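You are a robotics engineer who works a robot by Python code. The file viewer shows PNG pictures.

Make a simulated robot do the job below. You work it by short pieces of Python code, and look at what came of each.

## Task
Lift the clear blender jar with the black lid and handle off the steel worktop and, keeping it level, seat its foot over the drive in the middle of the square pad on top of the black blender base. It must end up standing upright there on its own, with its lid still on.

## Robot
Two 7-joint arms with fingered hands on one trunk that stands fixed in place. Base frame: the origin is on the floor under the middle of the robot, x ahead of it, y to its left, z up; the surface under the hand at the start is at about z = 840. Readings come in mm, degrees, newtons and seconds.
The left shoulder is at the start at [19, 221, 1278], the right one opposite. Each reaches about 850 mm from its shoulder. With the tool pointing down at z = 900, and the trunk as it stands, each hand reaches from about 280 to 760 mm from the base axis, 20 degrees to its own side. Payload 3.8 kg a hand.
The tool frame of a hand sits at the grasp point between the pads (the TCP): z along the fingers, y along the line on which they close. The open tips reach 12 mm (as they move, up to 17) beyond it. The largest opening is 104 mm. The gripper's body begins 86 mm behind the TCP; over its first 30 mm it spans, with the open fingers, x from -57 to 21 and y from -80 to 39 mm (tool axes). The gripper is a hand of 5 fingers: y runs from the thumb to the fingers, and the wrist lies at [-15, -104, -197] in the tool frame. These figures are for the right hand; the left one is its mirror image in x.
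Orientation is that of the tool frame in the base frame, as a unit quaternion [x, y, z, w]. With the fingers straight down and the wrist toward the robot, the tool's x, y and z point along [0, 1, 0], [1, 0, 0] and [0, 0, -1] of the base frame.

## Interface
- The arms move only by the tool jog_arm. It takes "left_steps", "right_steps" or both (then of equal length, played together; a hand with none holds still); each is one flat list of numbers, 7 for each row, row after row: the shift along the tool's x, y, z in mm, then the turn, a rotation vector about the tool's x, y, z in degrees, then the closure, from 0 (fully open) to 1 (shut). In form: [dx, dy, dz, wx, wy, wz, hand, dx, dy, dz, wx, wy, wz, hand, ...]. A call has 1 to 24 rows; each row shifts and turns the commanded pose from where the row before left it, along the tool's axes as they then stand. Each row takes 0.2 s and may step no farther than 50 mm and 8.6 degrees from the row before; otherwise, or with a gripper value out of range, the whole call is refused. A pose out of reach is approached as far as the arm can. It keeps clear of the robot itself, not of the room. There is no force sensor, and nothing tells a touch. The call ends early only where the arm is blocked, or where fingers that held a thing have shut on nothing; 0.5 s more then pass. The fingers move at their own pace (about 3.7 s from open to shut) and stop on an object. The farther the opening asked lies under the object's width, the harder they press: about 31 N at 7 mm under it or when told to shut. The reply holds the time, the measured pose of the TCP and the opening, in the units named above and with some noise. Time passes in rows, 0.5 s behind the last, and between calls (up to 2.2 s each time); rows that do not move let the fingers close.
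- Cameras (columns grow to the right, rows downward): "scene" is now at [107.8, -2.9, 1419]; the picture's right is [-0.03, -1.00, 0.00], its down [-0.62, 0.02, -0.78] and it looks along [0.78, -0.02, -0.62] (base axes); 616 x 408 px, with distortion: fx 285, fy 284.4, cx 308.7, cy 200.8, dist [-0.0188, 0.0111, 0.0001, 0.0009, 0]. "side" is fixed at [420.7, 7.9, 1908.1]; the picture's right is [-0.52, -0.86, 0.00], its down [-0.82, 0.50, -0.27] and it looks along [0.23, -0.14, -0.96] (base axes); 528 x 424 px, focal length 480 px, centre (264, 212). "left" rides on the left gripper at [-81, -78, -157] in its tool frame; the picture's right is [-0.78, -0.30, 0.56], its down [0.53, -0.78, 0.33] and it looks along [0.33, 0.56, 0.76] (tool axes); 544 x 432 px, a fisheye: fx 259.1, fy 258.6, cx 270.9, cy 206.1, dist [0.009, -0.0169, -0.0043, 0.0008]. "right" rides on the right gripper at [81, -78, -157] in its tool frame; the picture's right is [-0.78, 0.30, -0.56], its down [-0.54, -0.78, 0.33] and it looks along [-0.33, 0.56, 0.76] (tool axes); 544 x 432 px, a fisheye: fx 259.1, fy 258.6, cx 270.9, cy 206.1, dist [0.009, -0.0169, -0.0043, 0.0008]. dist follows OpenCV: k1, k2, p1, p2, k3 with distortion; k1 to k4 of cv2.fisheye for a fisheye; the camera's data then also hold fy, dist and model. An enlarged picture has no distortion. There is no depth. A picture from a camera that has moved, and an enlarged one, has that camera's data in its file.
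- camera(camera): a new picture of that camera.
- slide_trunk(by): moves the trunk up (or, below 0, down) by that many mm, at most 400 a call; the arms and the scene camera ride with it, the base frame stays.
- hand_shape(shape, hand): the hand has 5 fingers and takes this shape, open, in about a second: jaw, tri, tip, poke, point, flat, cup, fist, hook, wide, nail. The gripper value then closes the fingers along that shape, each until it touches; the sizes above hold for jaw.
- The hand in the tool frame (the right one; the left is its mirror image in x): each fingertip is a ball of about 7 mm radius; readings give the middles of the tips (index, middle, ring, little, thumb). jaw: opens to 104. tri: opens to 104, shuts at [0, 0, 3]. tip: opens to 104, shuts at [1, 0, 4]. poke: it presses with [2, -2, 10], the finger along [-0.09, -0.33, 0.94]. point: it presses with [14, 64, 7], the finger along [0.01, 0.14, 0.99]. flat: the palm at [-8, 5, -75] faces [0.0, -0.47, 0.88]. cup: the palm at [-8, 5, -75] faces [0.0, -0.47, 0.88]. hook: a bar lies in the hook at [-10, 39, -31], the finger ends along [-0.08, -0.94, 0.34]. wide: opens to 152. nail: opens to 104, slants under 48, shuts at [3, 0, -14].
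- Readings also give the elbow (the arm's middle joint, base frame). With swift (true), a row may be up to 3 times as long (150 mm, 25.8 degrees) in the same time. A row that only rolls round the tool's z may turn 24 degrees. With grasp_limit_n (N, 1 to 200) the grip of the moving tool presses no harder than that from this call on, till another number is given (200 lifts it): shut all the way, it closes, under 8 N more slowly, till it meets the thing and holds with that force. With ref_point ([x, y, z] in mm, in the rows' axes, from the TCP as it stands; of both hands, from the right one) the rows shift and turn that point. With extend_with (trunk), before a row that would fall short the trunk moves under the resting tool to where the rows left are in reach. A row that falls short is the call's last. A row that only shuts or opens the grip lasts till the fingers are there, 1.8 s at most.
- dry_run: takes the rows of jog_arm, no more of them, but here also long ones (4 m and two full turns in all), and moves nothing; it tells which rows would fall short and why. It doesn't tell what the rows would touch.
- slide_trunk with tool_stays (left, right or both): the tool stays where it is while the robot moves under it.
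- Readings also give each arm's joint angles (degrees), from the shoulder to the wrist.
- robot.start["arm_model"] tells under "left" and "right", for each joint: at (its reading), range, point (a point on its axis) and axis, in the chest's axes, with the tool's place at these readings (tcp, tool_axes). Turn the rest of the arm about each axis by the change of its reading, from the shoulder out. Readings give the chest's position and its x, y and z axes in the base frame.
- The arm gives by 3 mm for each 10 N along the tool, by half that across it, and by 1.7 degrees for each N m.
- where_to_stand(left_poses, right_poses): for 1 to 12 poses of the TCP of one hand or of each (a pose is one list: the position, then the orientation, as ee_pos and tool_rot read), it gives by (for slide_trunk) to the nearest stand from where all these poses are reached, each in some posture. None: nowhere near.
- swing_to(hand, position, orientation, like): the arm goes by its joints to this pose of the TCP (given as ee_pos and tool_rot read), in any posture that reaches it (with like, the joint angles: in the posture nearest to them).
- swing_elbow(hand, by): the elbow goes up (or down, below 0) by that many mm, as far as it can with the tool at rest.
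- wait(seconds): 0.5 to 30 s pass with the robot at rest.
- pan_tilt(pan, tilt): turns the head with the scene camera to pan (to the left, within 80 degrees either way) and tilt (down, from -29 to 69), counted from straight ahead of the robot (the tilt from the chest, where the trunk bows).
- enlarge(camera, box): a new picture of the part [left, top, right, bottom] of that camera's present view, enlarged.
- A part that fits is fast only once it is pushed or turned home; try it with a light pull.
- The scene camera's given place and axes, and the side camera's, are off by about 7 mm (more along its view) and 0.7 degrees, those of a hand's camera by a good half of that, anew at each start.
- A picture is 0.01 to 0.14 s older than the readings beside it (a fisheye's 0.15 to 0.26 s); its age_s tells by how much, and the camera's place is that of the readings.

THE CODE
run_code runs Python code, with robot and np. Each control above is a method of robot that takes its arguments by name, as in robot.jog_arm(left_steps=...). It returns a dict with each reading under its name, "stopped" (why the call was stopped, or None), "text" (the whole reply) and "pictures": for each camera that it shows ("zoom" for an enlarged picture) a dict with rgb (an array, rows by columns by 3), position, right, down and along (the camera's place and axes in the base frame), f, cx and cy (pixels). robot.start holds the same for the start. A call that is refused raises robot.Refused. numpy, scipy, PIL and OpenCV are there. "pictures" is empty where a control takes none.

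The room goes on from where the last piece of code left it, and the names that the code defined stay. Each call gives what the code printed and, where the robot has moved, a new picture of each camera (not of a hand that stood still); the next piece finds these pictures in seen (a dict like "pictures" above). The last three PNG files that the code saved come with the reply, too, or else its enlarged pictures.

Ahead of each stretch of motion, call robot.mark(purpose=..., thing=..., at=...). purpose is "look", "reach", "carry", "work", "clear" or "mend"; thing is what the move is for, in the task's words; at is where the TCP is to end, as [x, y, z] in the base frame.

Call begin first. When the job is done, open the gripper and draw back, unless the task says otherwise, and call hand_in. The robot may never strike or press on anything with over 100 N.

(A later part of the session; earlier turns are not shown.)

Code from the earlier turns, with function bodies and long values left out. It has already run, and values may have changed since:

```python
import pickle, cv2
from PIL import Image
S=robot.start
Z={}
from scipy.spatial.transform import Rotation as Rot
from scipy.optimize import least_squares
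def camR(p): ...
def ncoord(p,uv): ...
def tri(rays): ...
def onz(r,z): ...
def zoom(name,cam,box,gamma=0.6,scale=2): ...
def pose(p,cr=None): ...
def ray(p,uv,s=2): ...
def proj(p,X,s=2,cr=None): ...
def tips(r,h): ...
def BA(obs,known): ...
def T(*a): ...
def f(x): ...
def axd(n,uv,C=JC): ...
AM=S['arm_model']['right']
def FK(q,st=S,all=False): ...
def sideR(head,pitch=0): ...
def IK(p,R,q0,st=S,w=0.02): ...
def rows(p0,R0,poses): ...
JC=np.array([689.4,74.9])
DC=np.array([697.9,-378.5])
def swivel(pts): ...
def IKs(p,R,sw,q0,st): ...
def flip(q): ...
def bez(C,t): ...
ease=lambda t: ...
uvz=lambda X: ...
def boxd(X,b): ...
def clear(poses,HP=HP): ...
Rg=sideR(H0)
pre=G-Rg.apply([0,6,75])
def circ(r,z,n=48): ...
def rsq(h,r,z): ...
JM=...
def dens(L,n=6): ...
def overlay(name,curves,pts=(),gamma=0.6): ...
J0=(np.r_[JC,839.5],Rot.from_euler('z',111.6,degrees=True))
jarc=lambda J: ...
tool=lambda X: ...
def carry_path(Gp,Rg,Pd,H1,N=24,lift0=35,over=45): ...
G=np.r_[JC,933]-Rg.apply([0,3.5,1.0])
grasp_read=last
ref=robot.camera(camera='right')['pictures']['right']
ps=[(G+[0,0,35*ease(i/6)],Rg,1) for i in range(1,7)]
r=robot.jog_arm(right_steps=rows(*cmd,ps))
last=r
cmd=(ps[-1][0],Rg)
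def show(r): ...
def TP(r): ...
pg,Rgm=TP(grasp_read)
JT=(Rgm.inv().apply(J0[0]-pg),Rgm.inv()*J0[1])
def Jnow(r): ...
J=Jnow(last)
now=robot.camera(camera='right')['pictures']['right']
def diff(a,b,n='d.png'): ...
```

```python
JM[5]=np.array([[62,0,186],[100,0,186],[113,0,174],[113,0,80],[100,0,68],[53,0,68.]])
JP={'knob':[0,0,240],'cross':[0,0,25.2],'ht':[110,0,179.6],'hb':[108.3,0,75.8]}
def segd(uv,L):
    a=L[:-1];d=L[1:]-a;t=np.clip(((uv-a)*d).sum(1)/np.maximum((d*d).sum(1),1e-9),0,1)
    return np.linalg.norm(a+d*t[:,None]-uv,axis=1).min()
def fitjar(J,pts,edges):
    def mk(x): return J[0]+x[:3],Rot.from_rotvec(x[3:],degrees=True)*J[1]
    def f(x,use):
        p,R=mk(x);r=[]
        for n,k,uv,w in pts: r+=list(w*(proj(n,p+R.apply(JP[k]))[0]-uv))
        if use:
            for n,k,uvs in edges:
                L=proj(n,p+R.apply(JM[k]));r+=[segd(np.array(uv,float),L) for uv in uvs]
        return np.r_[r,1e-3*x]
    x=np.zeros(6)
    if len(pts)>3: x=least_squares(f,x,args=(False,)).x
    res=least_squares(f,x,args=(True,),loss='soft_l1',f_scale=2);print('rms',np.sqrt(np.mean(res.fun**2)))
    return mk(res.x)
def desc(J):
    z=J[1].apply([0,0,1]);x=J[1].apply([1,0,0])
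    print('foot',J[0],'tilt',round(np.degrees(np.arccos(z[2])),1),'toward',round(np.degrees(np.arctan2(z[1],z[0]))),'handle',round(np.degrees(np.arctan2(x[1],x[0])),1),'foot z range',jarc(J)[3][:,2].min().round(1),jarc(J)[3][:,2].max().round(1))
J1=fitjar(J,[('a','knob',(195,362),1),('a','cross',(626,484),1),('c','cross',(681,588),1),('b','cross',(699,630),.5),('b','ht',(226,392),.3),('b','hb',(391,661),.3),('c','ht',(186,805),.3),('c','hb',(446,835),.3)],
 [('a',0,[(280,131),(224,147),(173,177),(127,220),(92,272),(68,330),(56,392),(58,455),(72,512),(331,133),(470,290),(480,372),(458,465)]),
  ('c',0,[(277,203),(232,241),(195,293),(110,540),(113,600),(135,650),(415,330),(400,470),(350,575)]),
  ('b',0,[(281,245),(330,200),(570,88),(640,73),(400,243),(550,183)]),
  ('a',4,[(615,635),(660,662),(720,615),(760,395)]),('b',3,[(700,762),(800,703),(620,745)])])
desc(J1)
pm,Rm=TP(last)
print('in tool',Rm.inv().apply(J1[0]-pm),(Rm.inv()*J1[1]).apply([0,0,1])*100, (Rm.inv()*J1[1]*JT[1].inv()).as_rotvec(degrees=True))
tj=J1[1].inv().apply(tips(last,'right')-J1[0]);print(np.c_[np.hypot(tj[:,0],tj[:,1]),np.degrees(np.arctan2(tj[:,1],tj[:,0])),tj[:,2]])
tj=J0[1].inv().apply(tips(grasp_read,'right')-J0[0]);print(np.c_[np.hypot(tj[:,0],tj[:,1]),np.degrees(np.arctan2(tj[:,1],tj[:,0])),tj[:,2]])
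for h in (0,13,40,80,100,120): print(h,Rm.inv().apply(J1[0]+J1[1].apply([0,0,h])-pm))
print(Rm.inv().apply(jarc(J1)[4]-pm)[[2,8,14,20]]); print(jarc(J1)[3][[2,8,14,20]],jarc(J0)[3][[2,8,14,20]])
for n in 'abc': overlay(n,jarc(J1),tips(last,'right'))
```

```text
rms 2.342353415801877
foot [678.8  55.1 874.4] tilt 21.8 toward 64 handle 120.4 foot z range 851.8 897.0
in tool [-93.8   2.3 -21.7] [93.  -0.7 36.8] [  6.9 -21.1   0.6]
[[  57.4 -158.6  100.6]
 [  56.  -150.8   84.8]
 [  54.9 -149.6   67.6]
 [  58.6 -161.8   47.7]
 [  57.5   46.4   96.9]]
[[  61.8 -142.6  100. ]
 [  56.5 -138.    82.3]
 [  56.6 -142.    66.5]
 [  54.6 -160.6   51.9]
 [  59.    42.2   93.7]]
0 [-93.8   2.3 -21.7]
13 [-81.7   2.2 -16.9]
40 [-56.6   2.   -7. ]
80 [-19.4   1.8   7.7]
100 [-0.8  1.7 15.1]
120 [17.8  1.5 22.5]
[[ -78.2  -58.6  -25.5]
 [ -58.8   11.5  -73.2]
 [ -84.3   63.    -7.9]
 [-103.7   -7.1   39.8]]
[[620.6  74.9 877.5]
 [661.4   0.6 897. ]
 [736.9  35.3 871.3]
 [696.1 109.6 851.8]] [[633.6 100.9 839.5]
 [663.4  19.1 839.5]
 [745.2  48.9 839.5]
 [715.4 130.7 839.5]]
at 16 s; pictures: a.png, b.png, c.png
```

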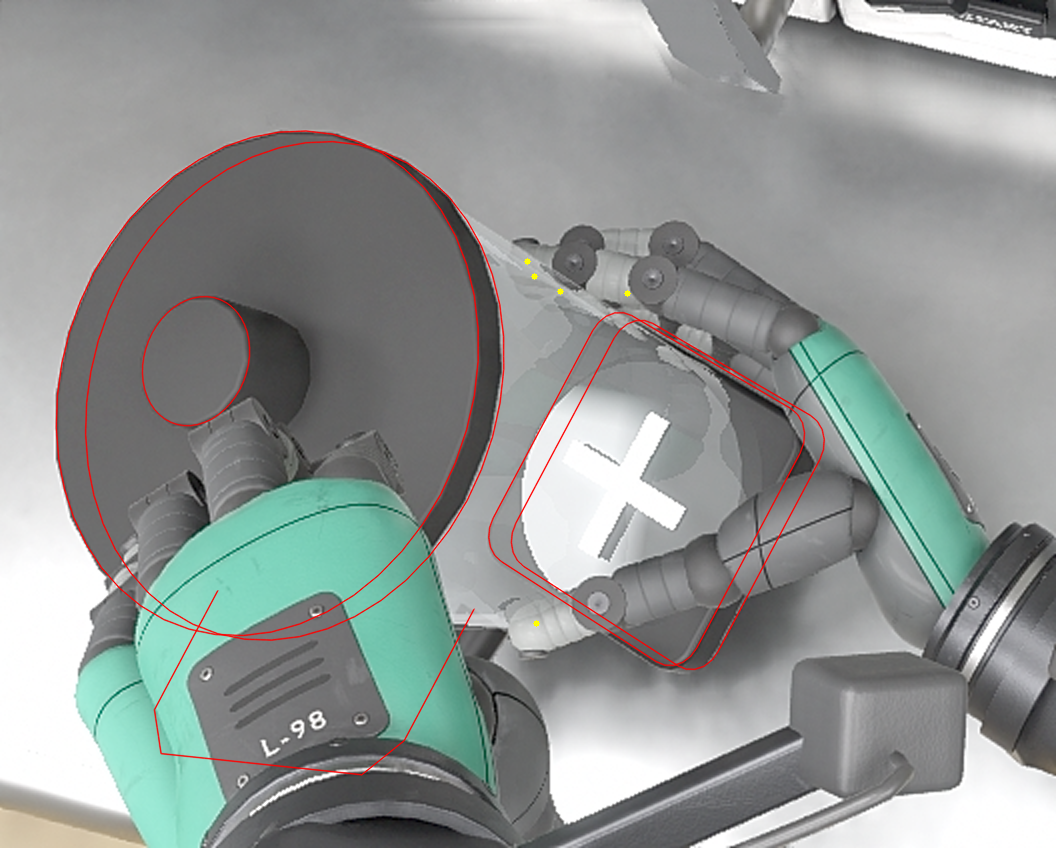

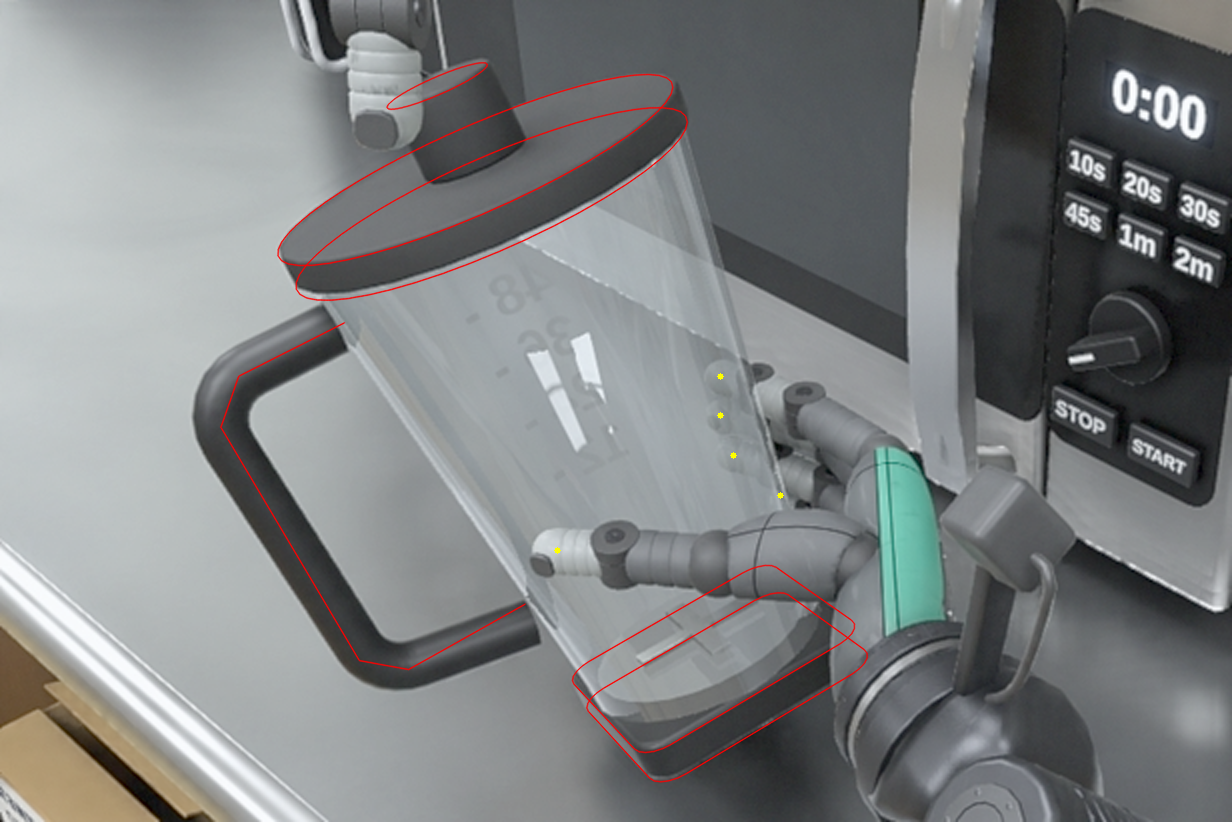

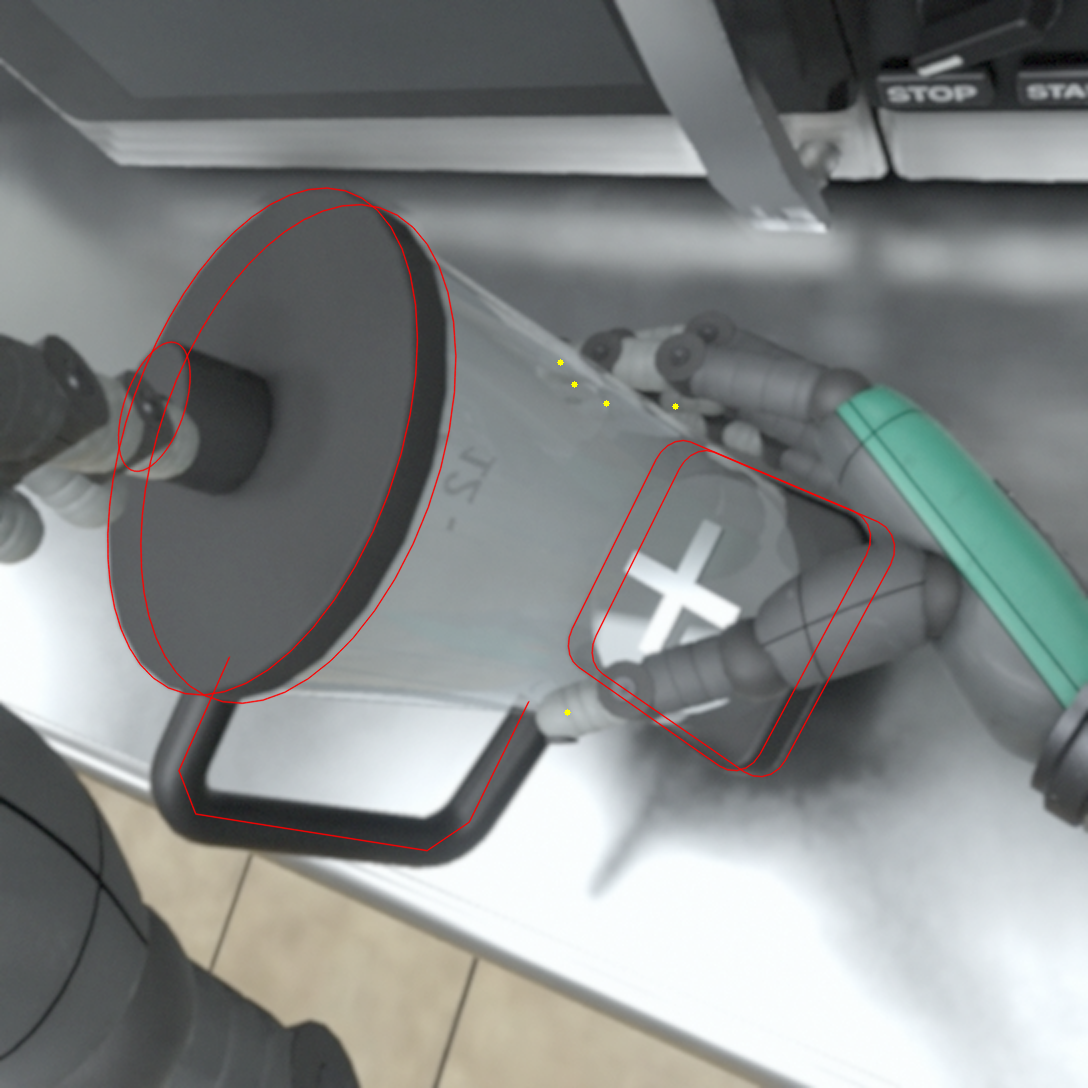

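```python
rr=robot.camera(camera='right');print(rr['text'][:600])
now2=rr['pictures']['right'];diff(now['rgb'],now2['rgb'])
zoom('e','right',[220,150,420,380],0.5)
zoom('f','side',[155,195,240,280],0.55)
```

```text
taken
at 16 s; pictures: d.png, e.png, f.png
```

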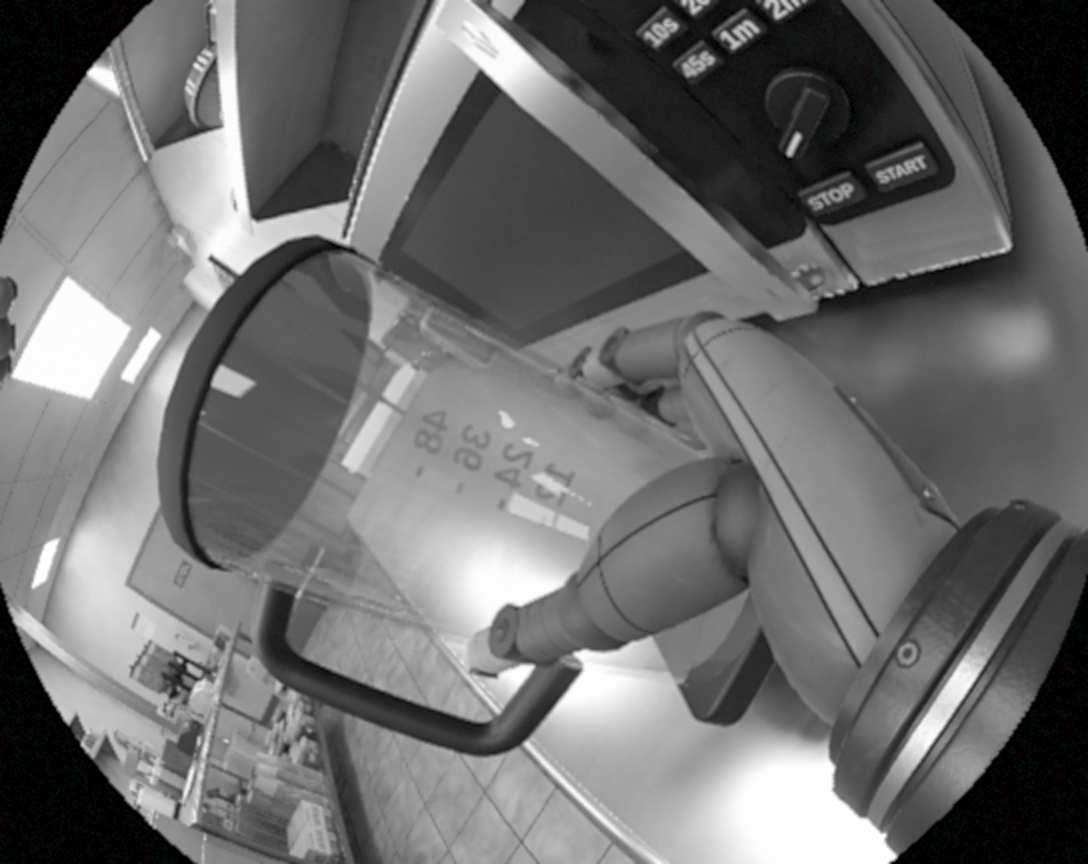

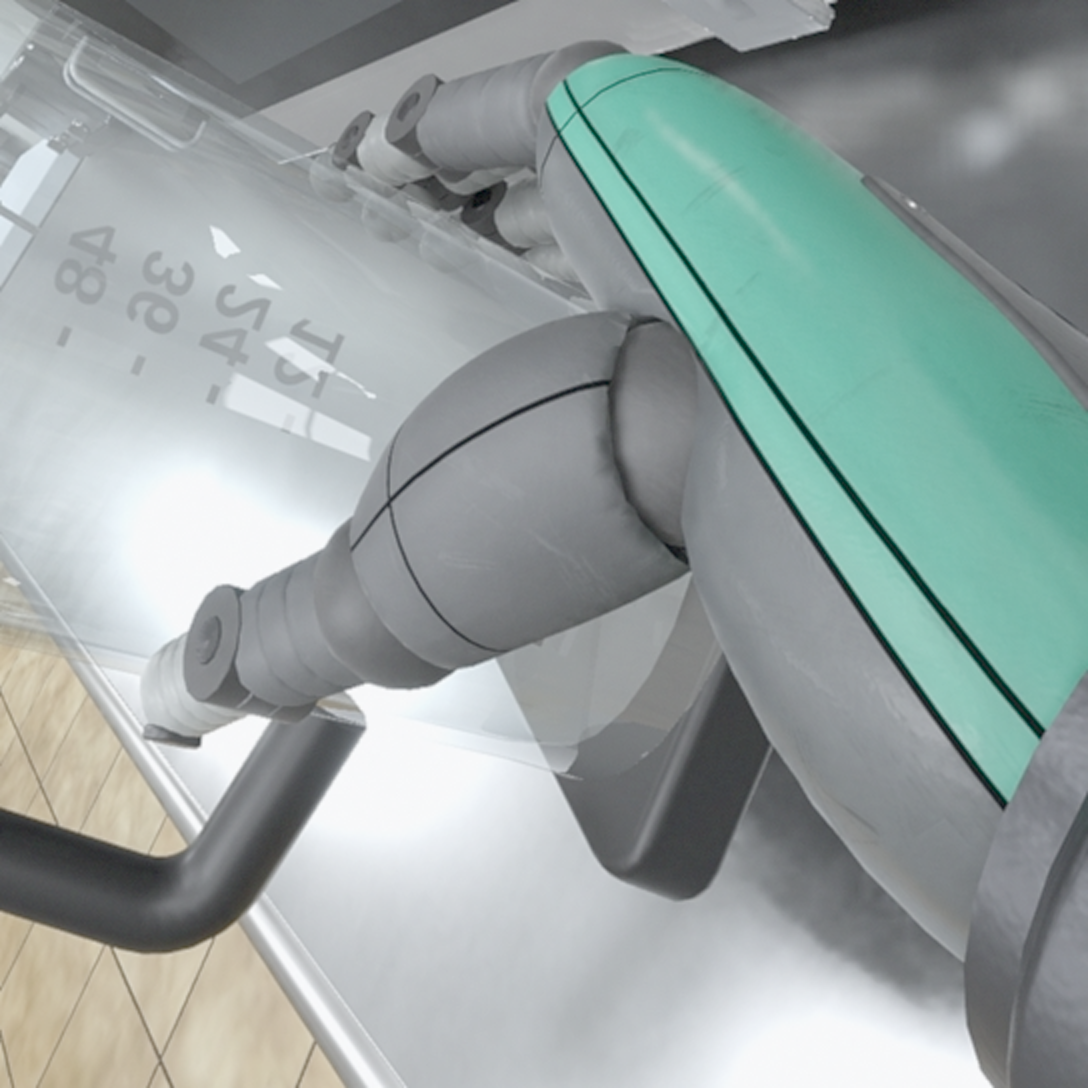

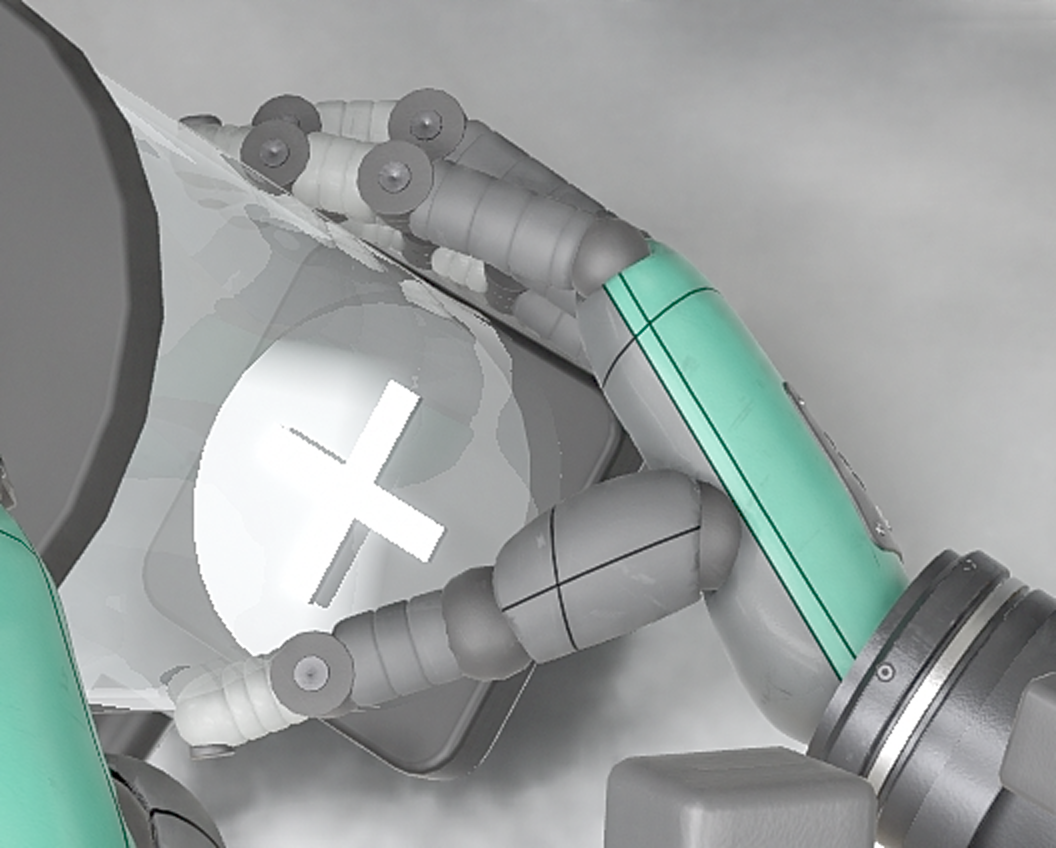

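```python
zoom('s_h2','scene',[425,55,565,150],0.5)
zoom('t_h2','side',[315,0,445,100],0.5)
zoom('l_h2','left',[455,20,544,200],0.5)
```

```text
at 16 s; pictures: s_h2.png, t_h2.png, l_h2.png
```

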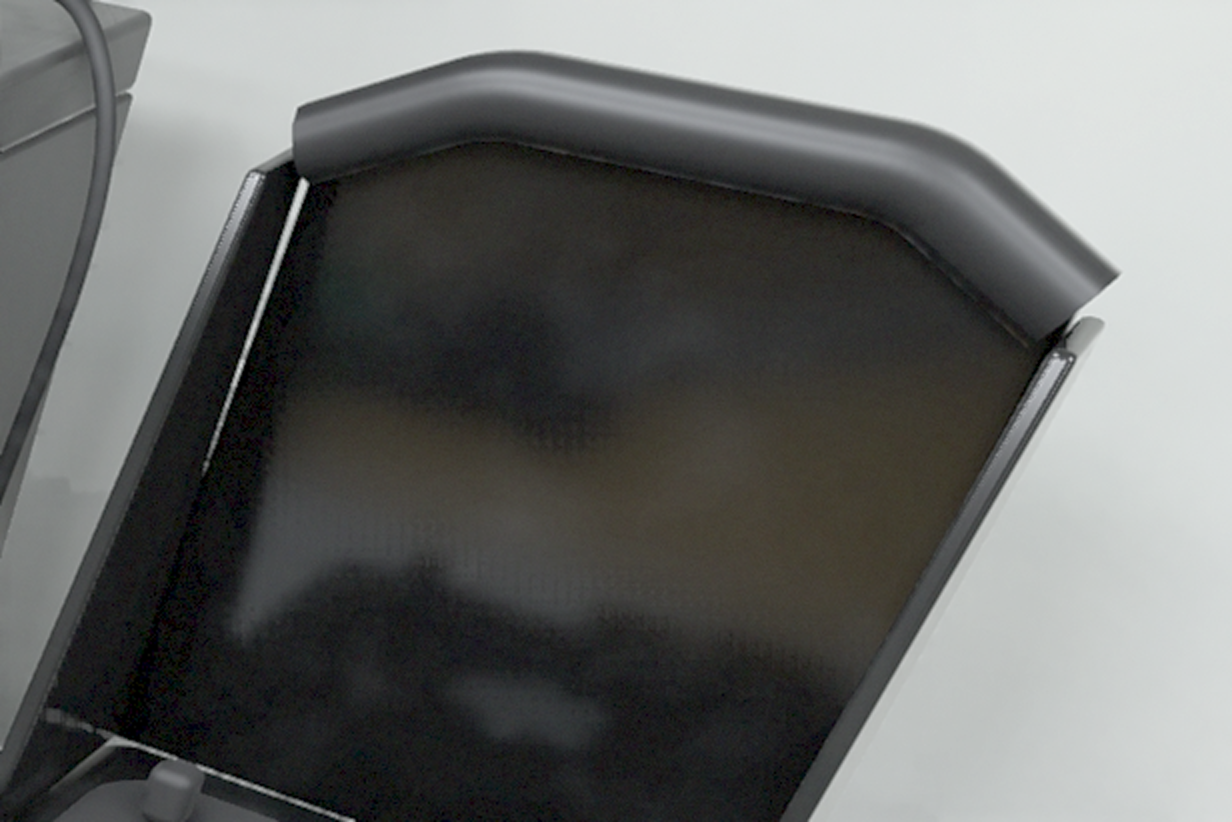

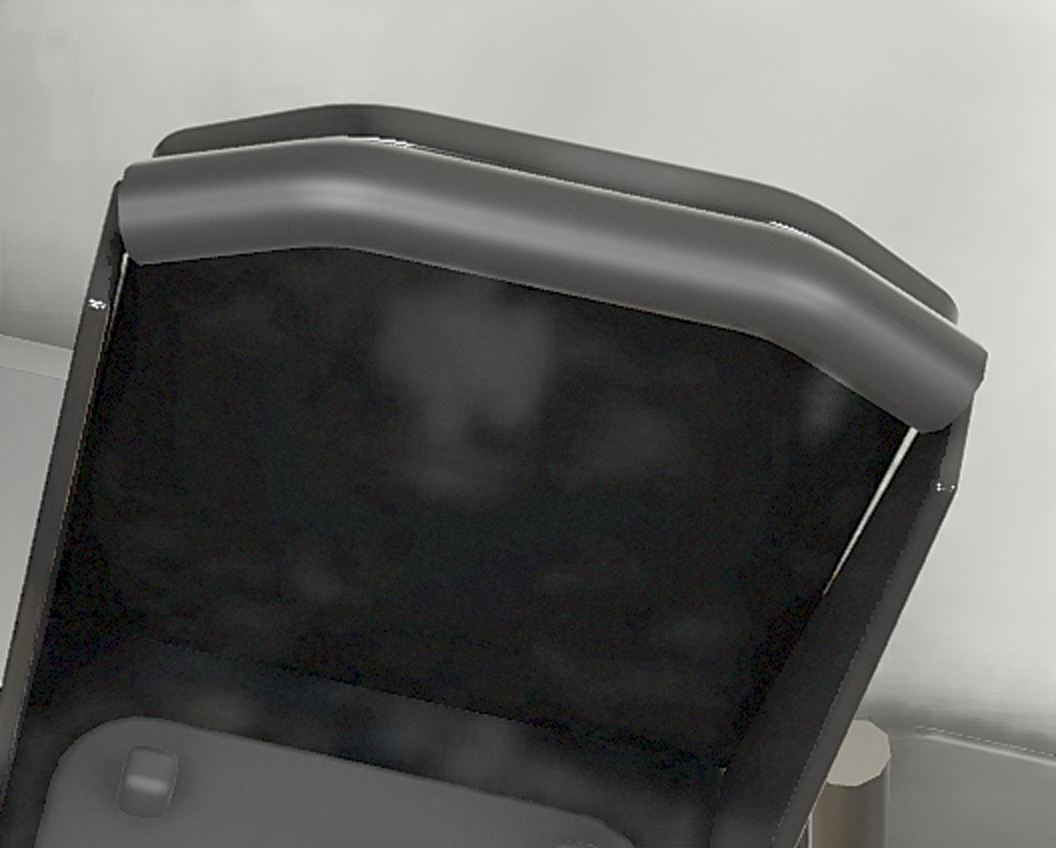

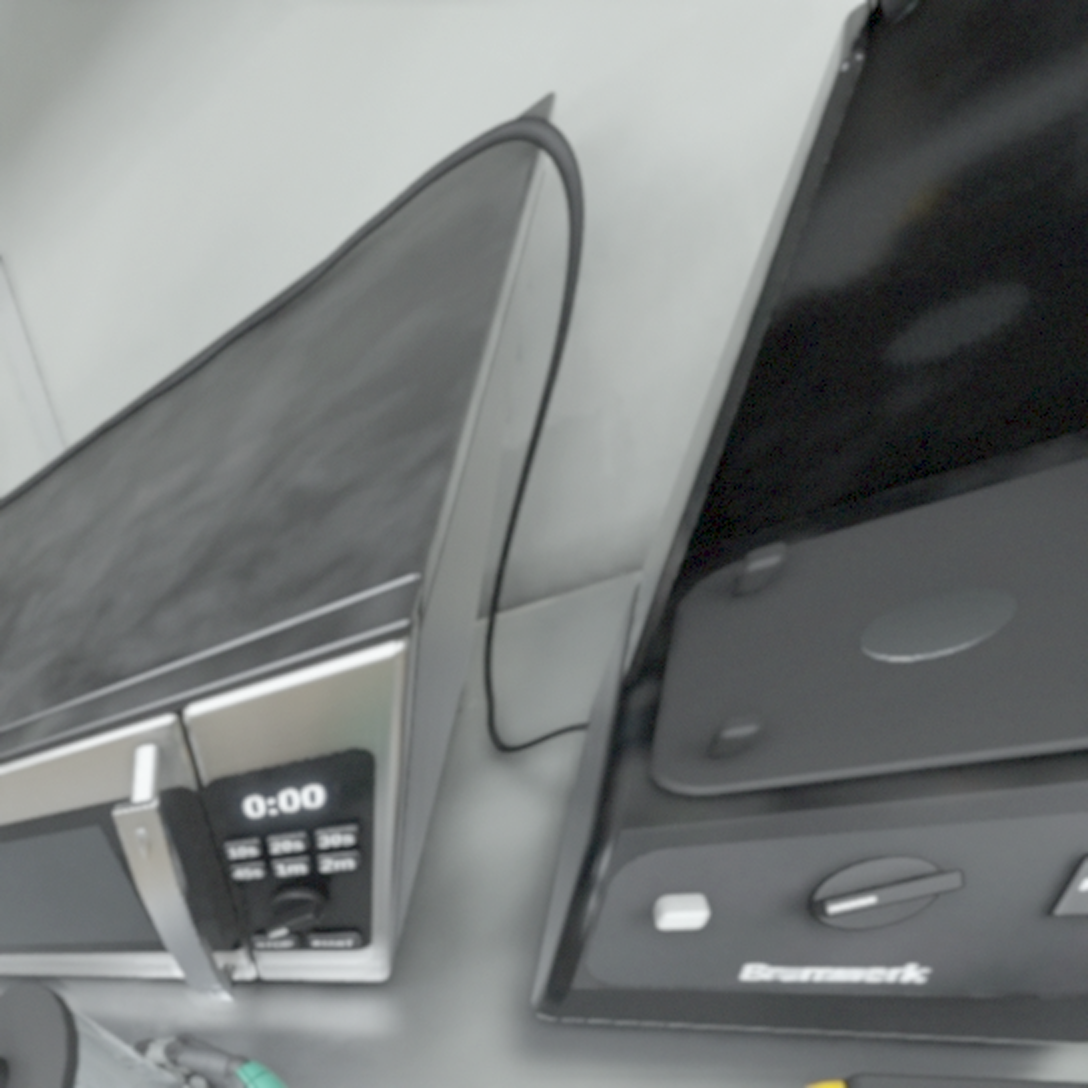

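```python
D=np.r_[DC,961.];rel=lambda X:uvz(np.array(X))-uvz(D)
for nm,o in {'bendL':[('s_h2',(505,96)),('t_h2',(345,191))],'bendR':[('s_h2',(910,177)),('t_h2',(790,286))],'endL':[('s_h2',(304,146)),('t_h2',(133,213))],'endR':[('s_h2',(1081,307)),('t_h2',(953,390))],'wallL':[('s_h2',(254,177)),('t_h2',(97,303))],'wallR':[('s_h2',(1060,357)),('t_h2',(945,488))],'cord':[('t_hood',(180,505)),('l_mw',(855,535))],'switch':[('s_mw',(958,768)),('l_h2',(682,910)),('t_base',(309,624))],'dial':[('s_pad',(242,763)),('l_h2',(852,905))]}.items():
    x,e=T(*o);print(nm,rel(x),e)
print('bar dia',108/2/Z['t_h2']['f']*np.linalg.norm(T(('s_h2',(505,96)),('t_h2',(345,191)))[0]-Z['t_h2']['position']))
# pad edge height
for uv_s,uv_t in [((20,440),(105,686))]: print('panel top edge',rel(T(('s_pad',uv_s),('t_pad',uv_t),('r_pad',(22,222)))[0]))
# left hand's outline as a stand-in for the right hand's lower edge
pl=np.array(S['left_ee_pos']);Rl=Rot.from_quat(S['left_tool_rot'])
for uv in [(42,690),(50,655),(75,770),(120,830),(58,605)]:
    o,d=ray('t_jar',uv);o=Rl.inv().apply(o-pl);d=Rl.inv().apply(d)
    # hand's mid plane through (y,z)=(26,-79) and (-40,-125)
    n=np.array([0,-46,66.]);t=np.dot(np.array([0,20,-79])-o,n)/d.dot(n);print(uv,o+t*d)
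```

```text
bendL [ 97.7  47.2 205.2] [0.7 0.7]
bendR [ 96.2 -49.8 205.8] [1.1 1.1]
endL [ 97.   92.1 183.6] [0.3 0.3]
endR [ 94.7 -94.  185.5] [0.3 0.3]
wallL [ 75.1  95.6 179.5] [0. 0.]
wallR [ 73.6 -96.8 180. ] [0.1 0.1]
cord [  92.3  143.5 -115.6] [1.9 1.9]
switch [-140.8   59.   -22. ] [0.6 0.4 0.5]
dial [-145.3    9.6  -16.2] [0. 0.]
bar dia 25.869981795772844
panel top edge [-97.1  87.8  -6. ]
(42, 690) [ 58.1  18.8 -79.9]
(50, 655) [ 54.9  25.5 -75.2]
(75, 770) [ 55.8  -2.1 -94.4]
(120, 830) [  50.7  -19.4 -106.4]
(58, 605) [ 50.9  35.7 -68.1]
at 16 s; pictures: none, as the robot has not moved
```

```python
pm,Rm=TP(last);JT=(Rm.inv().apply(J1[0]-pm),Rm.inv()*J1[1]);JT1=JT
robot.mark(purpose="mend",thing="clear blender jar",at=[684,71,974])
pc,Rc=cmd
ps=[(pc+np.array([-2,-4,6])*ease(i/6),Rc*Rot.from_rotvec([0,13*ease(i/6),0],degrees=True),1) for i in range(1,7)]
print(ps[-1][1].apply([0,0,1])*100)
assert ps[-1][1].apply([0,0,1])[2]>0
r=robot.jog_arm(right_steps=rows(*cmd,ps));last=r;cmd=ps[-1][:2];show(r)
J=Jnow(last);desc(J)
zoom('a','side',[95,170,255,300]);overlay('a',jarc(J),tips(last,'right'))
zoom('b','scene',[195,100,365,260]);overlay('b',jarc(J),tips(last,'right'))
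now3=robot.camera(camera='right')['pictures']['right'];diff(now['rgb'],now3['rgb'])
```

```text
[44.2 86.8 22.5]
clock: 18.1
right_ee_pos: [684.2, 70.1, 973.5]
right_tool_rot: [0.533, 0.324, 0.668, -0.407]
right_grip_width: 100.3
right_shape: wide
right_fingertips: [[4.9, 57.5, 3.2], [-12.5, 57.6, 3.9], [-29.1, 56.6, -0.5], [-43.0, 58.2, -19.5], [-0.9, -55.0, 3.9]]
right_joint angles: [66.4, 9.8, -99.2, 51.4, -71.4, -43.4, -111.6]
right_elbow: [287.4, -243.5, 1071.9]
right joints allow a turn about the tool's z of: [120.0, -20.0]
chest position: [-7.0, -0.1, 1217.6] None
foot [686.1  68.9 877.2] tilt 8.7 toward 65 handle 118.3 foot z range 868.0 886.5
at 18 s; pictures: scene, right, side, a.png, b.png, d.png
```

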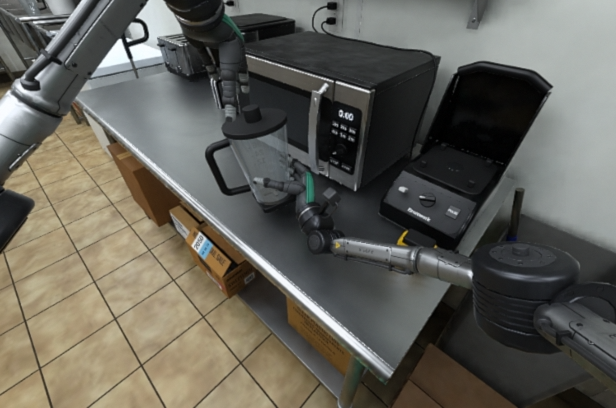

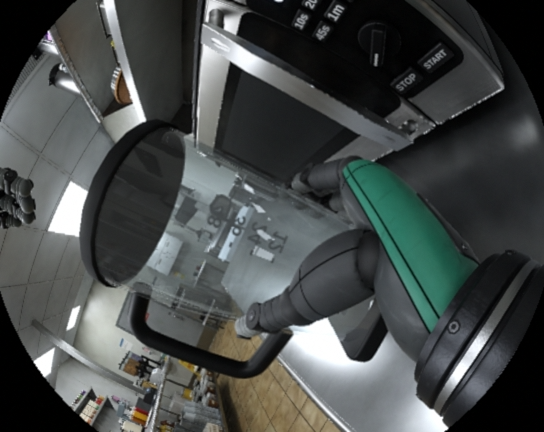

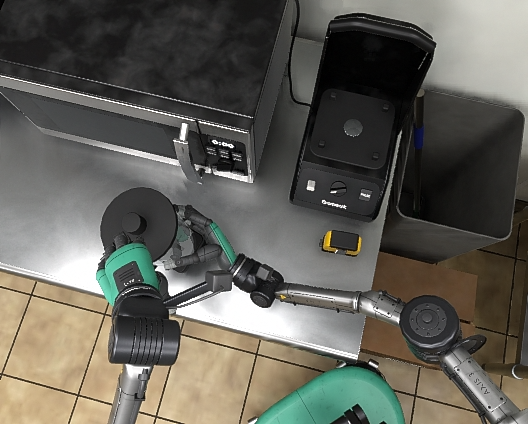

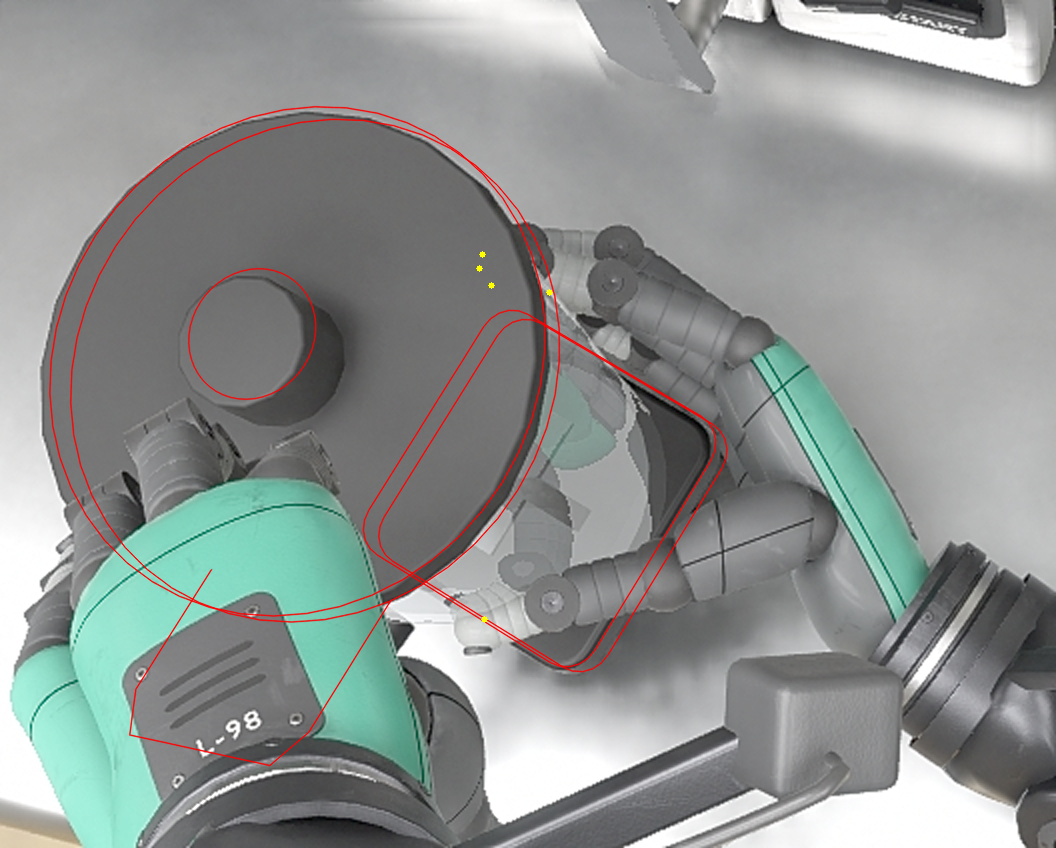

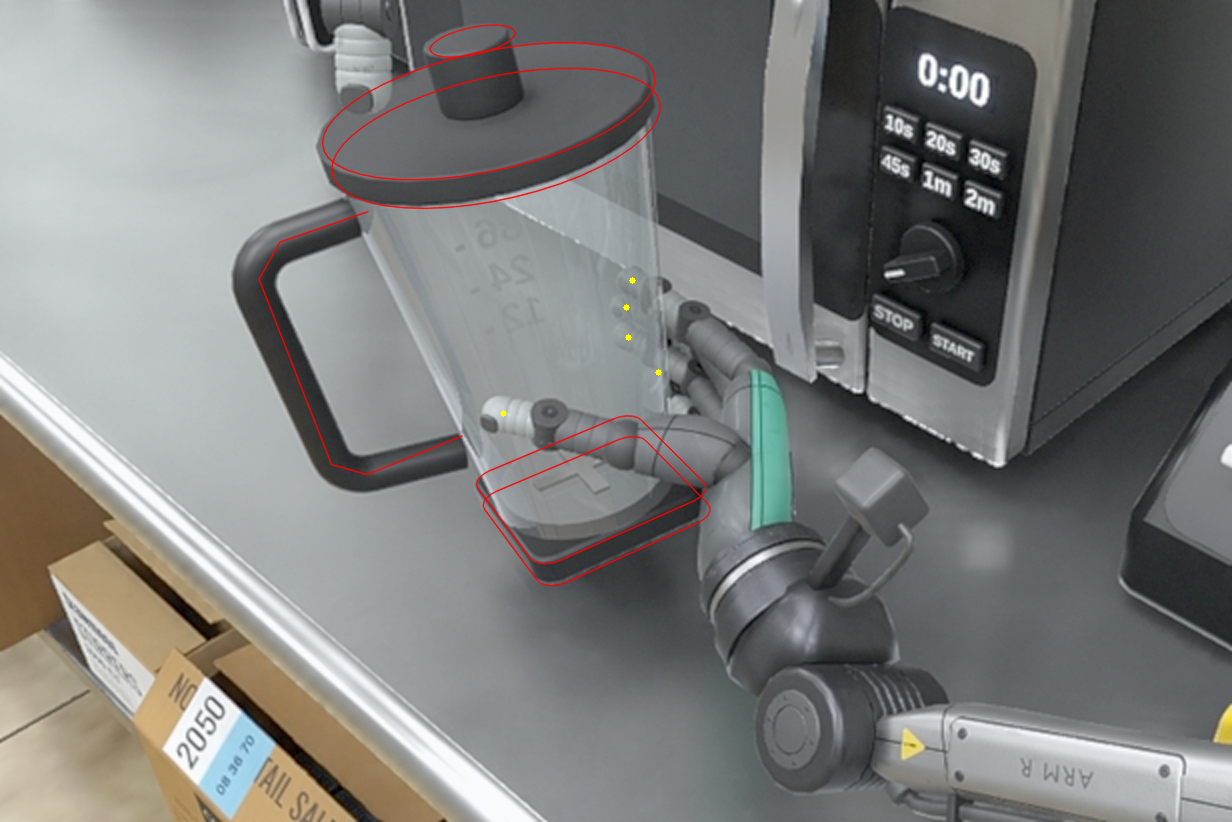

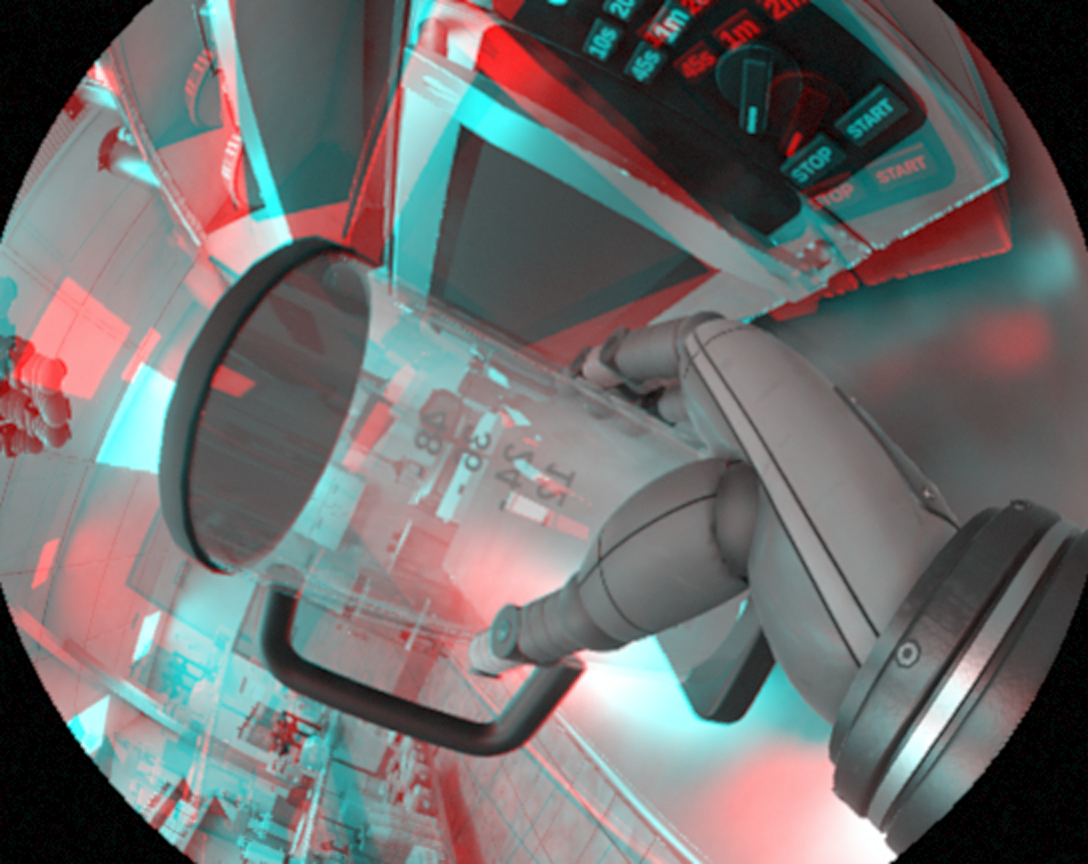

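```python
e_old=Z['e']
e_new=zoom('e2','right',[220,150,420,380],0.5)
diff(e_old['rgb'],e_new['rgb'],'d2.png')
hA=zoom('hA','right',[75,105,300,390],0.6)
zoom('f','side',[165,205,235,270],0.55)
```

```text
at 18 s; pictures: d2.png, hA.png, f.png
```

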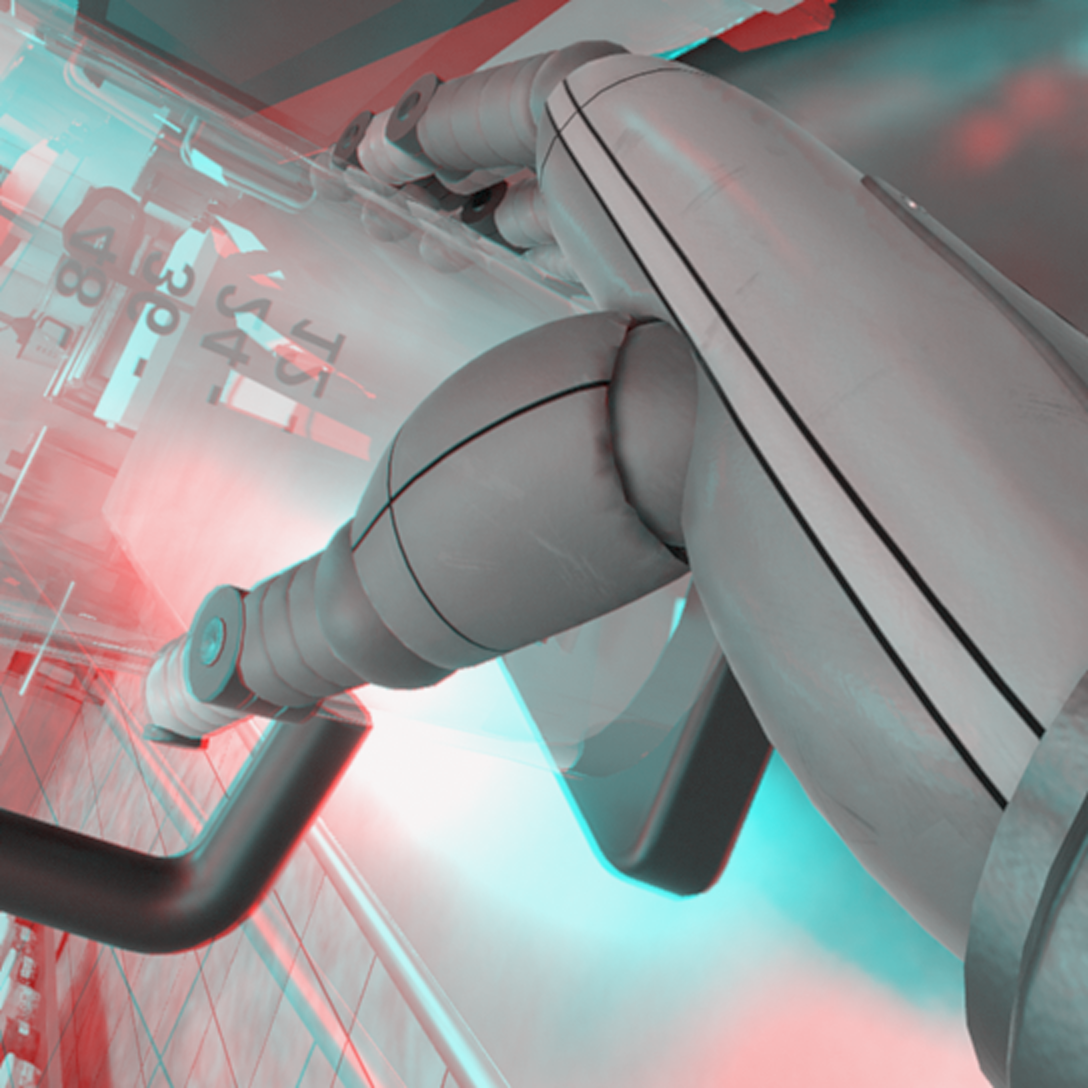

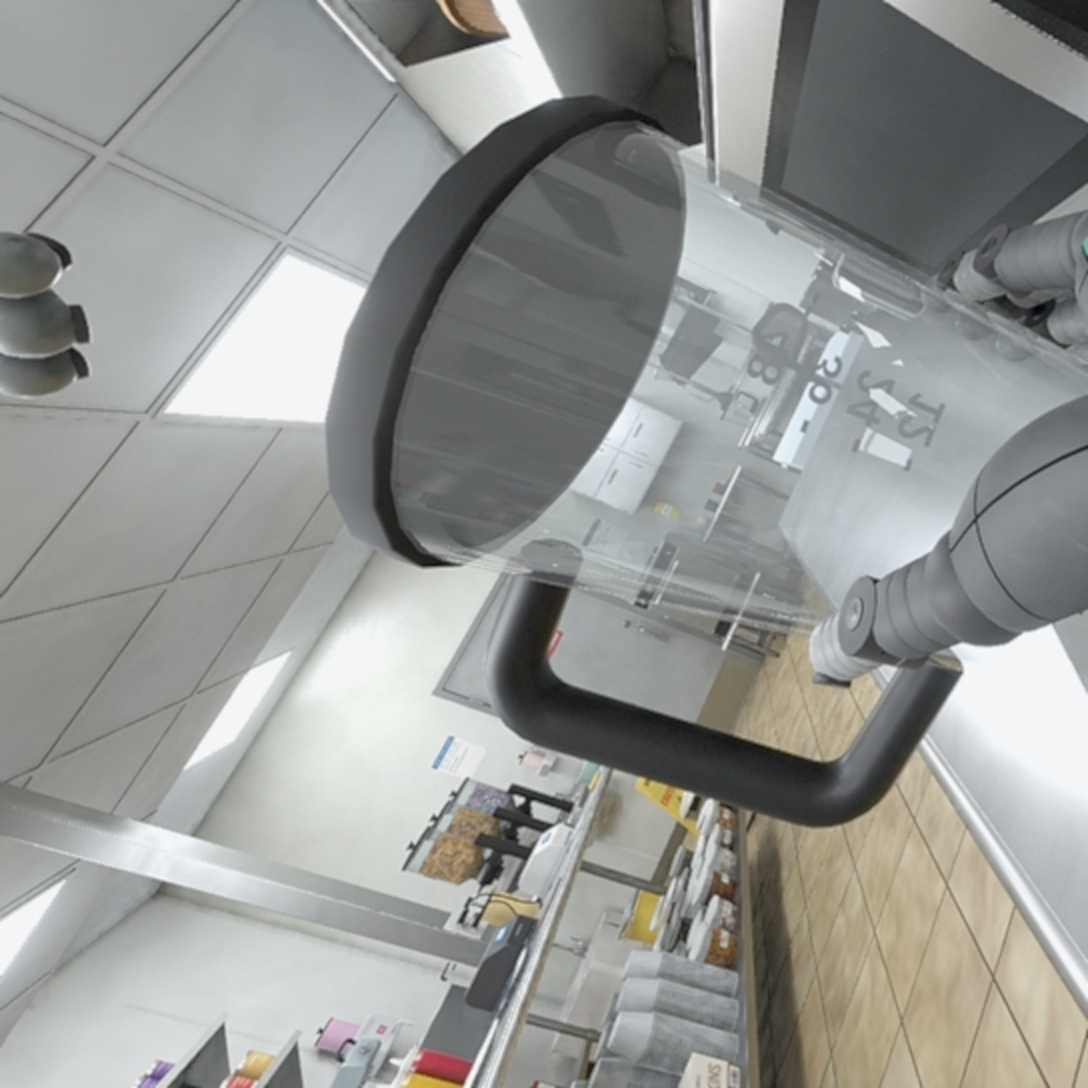

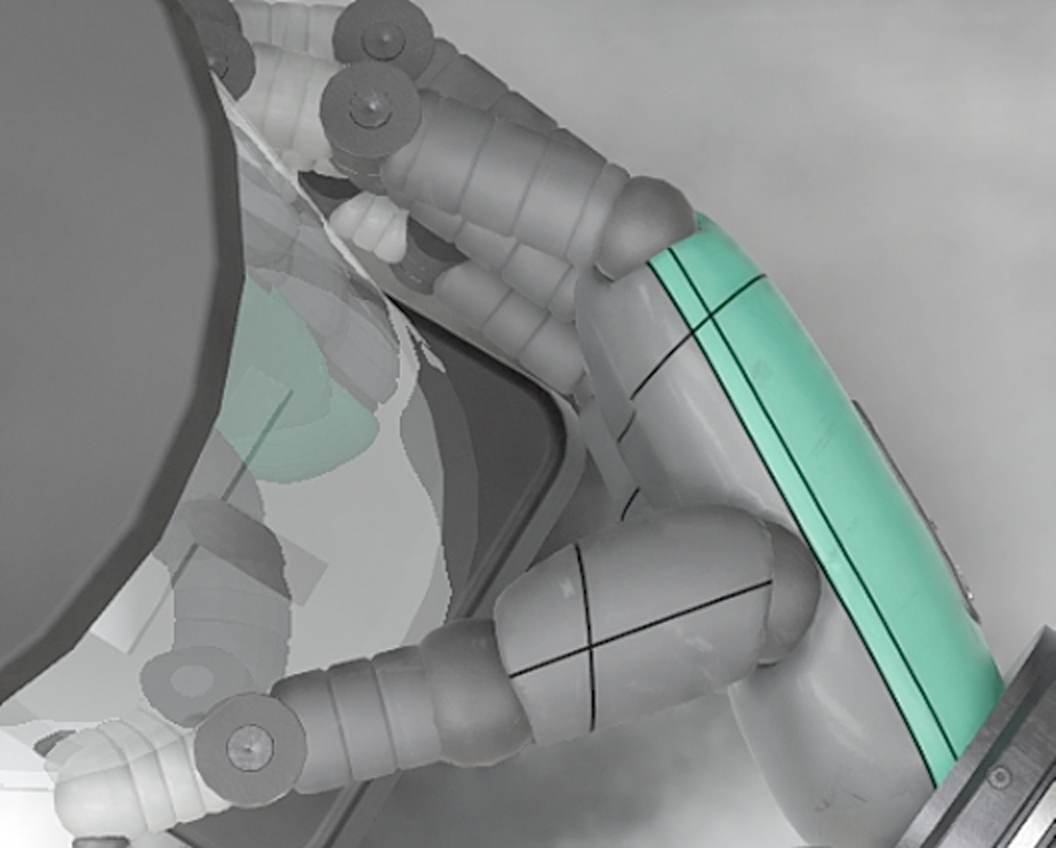

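```python
W0=np.array([-15,-104,-197.]);A7=np.array([0,.602,.799]);B7=np.cross(A7,[1,0,0])
def ring(s,r,n=24): a=np.linspace(0,2*np.pi,n+1)[:,None];return W0+A7*s+r*(np.cos(a)*np.array([1,0,0])+np.sin(a)*B7)
def j6axis(q,st):
    Rr=np.eye(3)
    for i in range(5):
        a=np.array(AM['axis'][i]);Rr=Rr@Rot.from_rotvec(a/np.linalg.norm(a)*np.radians(q[i]-AM['at'][i])).as_matrix()
    return np.array(st['chest axes']).T@Rr@np.array(AM['axis'][5])
def cyl(c,ax,r,h,n=24):
    u=np.cross(ax,[.3,.5,.1]);u/=np.linalg.norm(u);v=np.cross(ax,u);a=np.linspace(0,2*np.pi,n+1)[:,None]
    return [c+s*h*ax+r*(np.cos(a)*u+np.sin(a)*v) for s in(-1,1)]
pm,Rm=TP(last);q=np.array(last['right_joint angles'])
RINGS=[(90,33),(62,33),(35,30)]
cur=[pm+Rm.apply(ring(s,r_)) for s,r_ in RINGS]+cyl(pm+Rm.apply(W0),j6axis(q,last),28,38)
zoom('a','side',[205,235,300,320]);overlay('a',cur)
zoom('b','scene',[280,180,360,262]);overlay('b',cur)
zoom('t_tape','side',[290,165,390,265],0.6)
```

```text
at 18 s; pictures: a.png, b.png, t_tape.png
```

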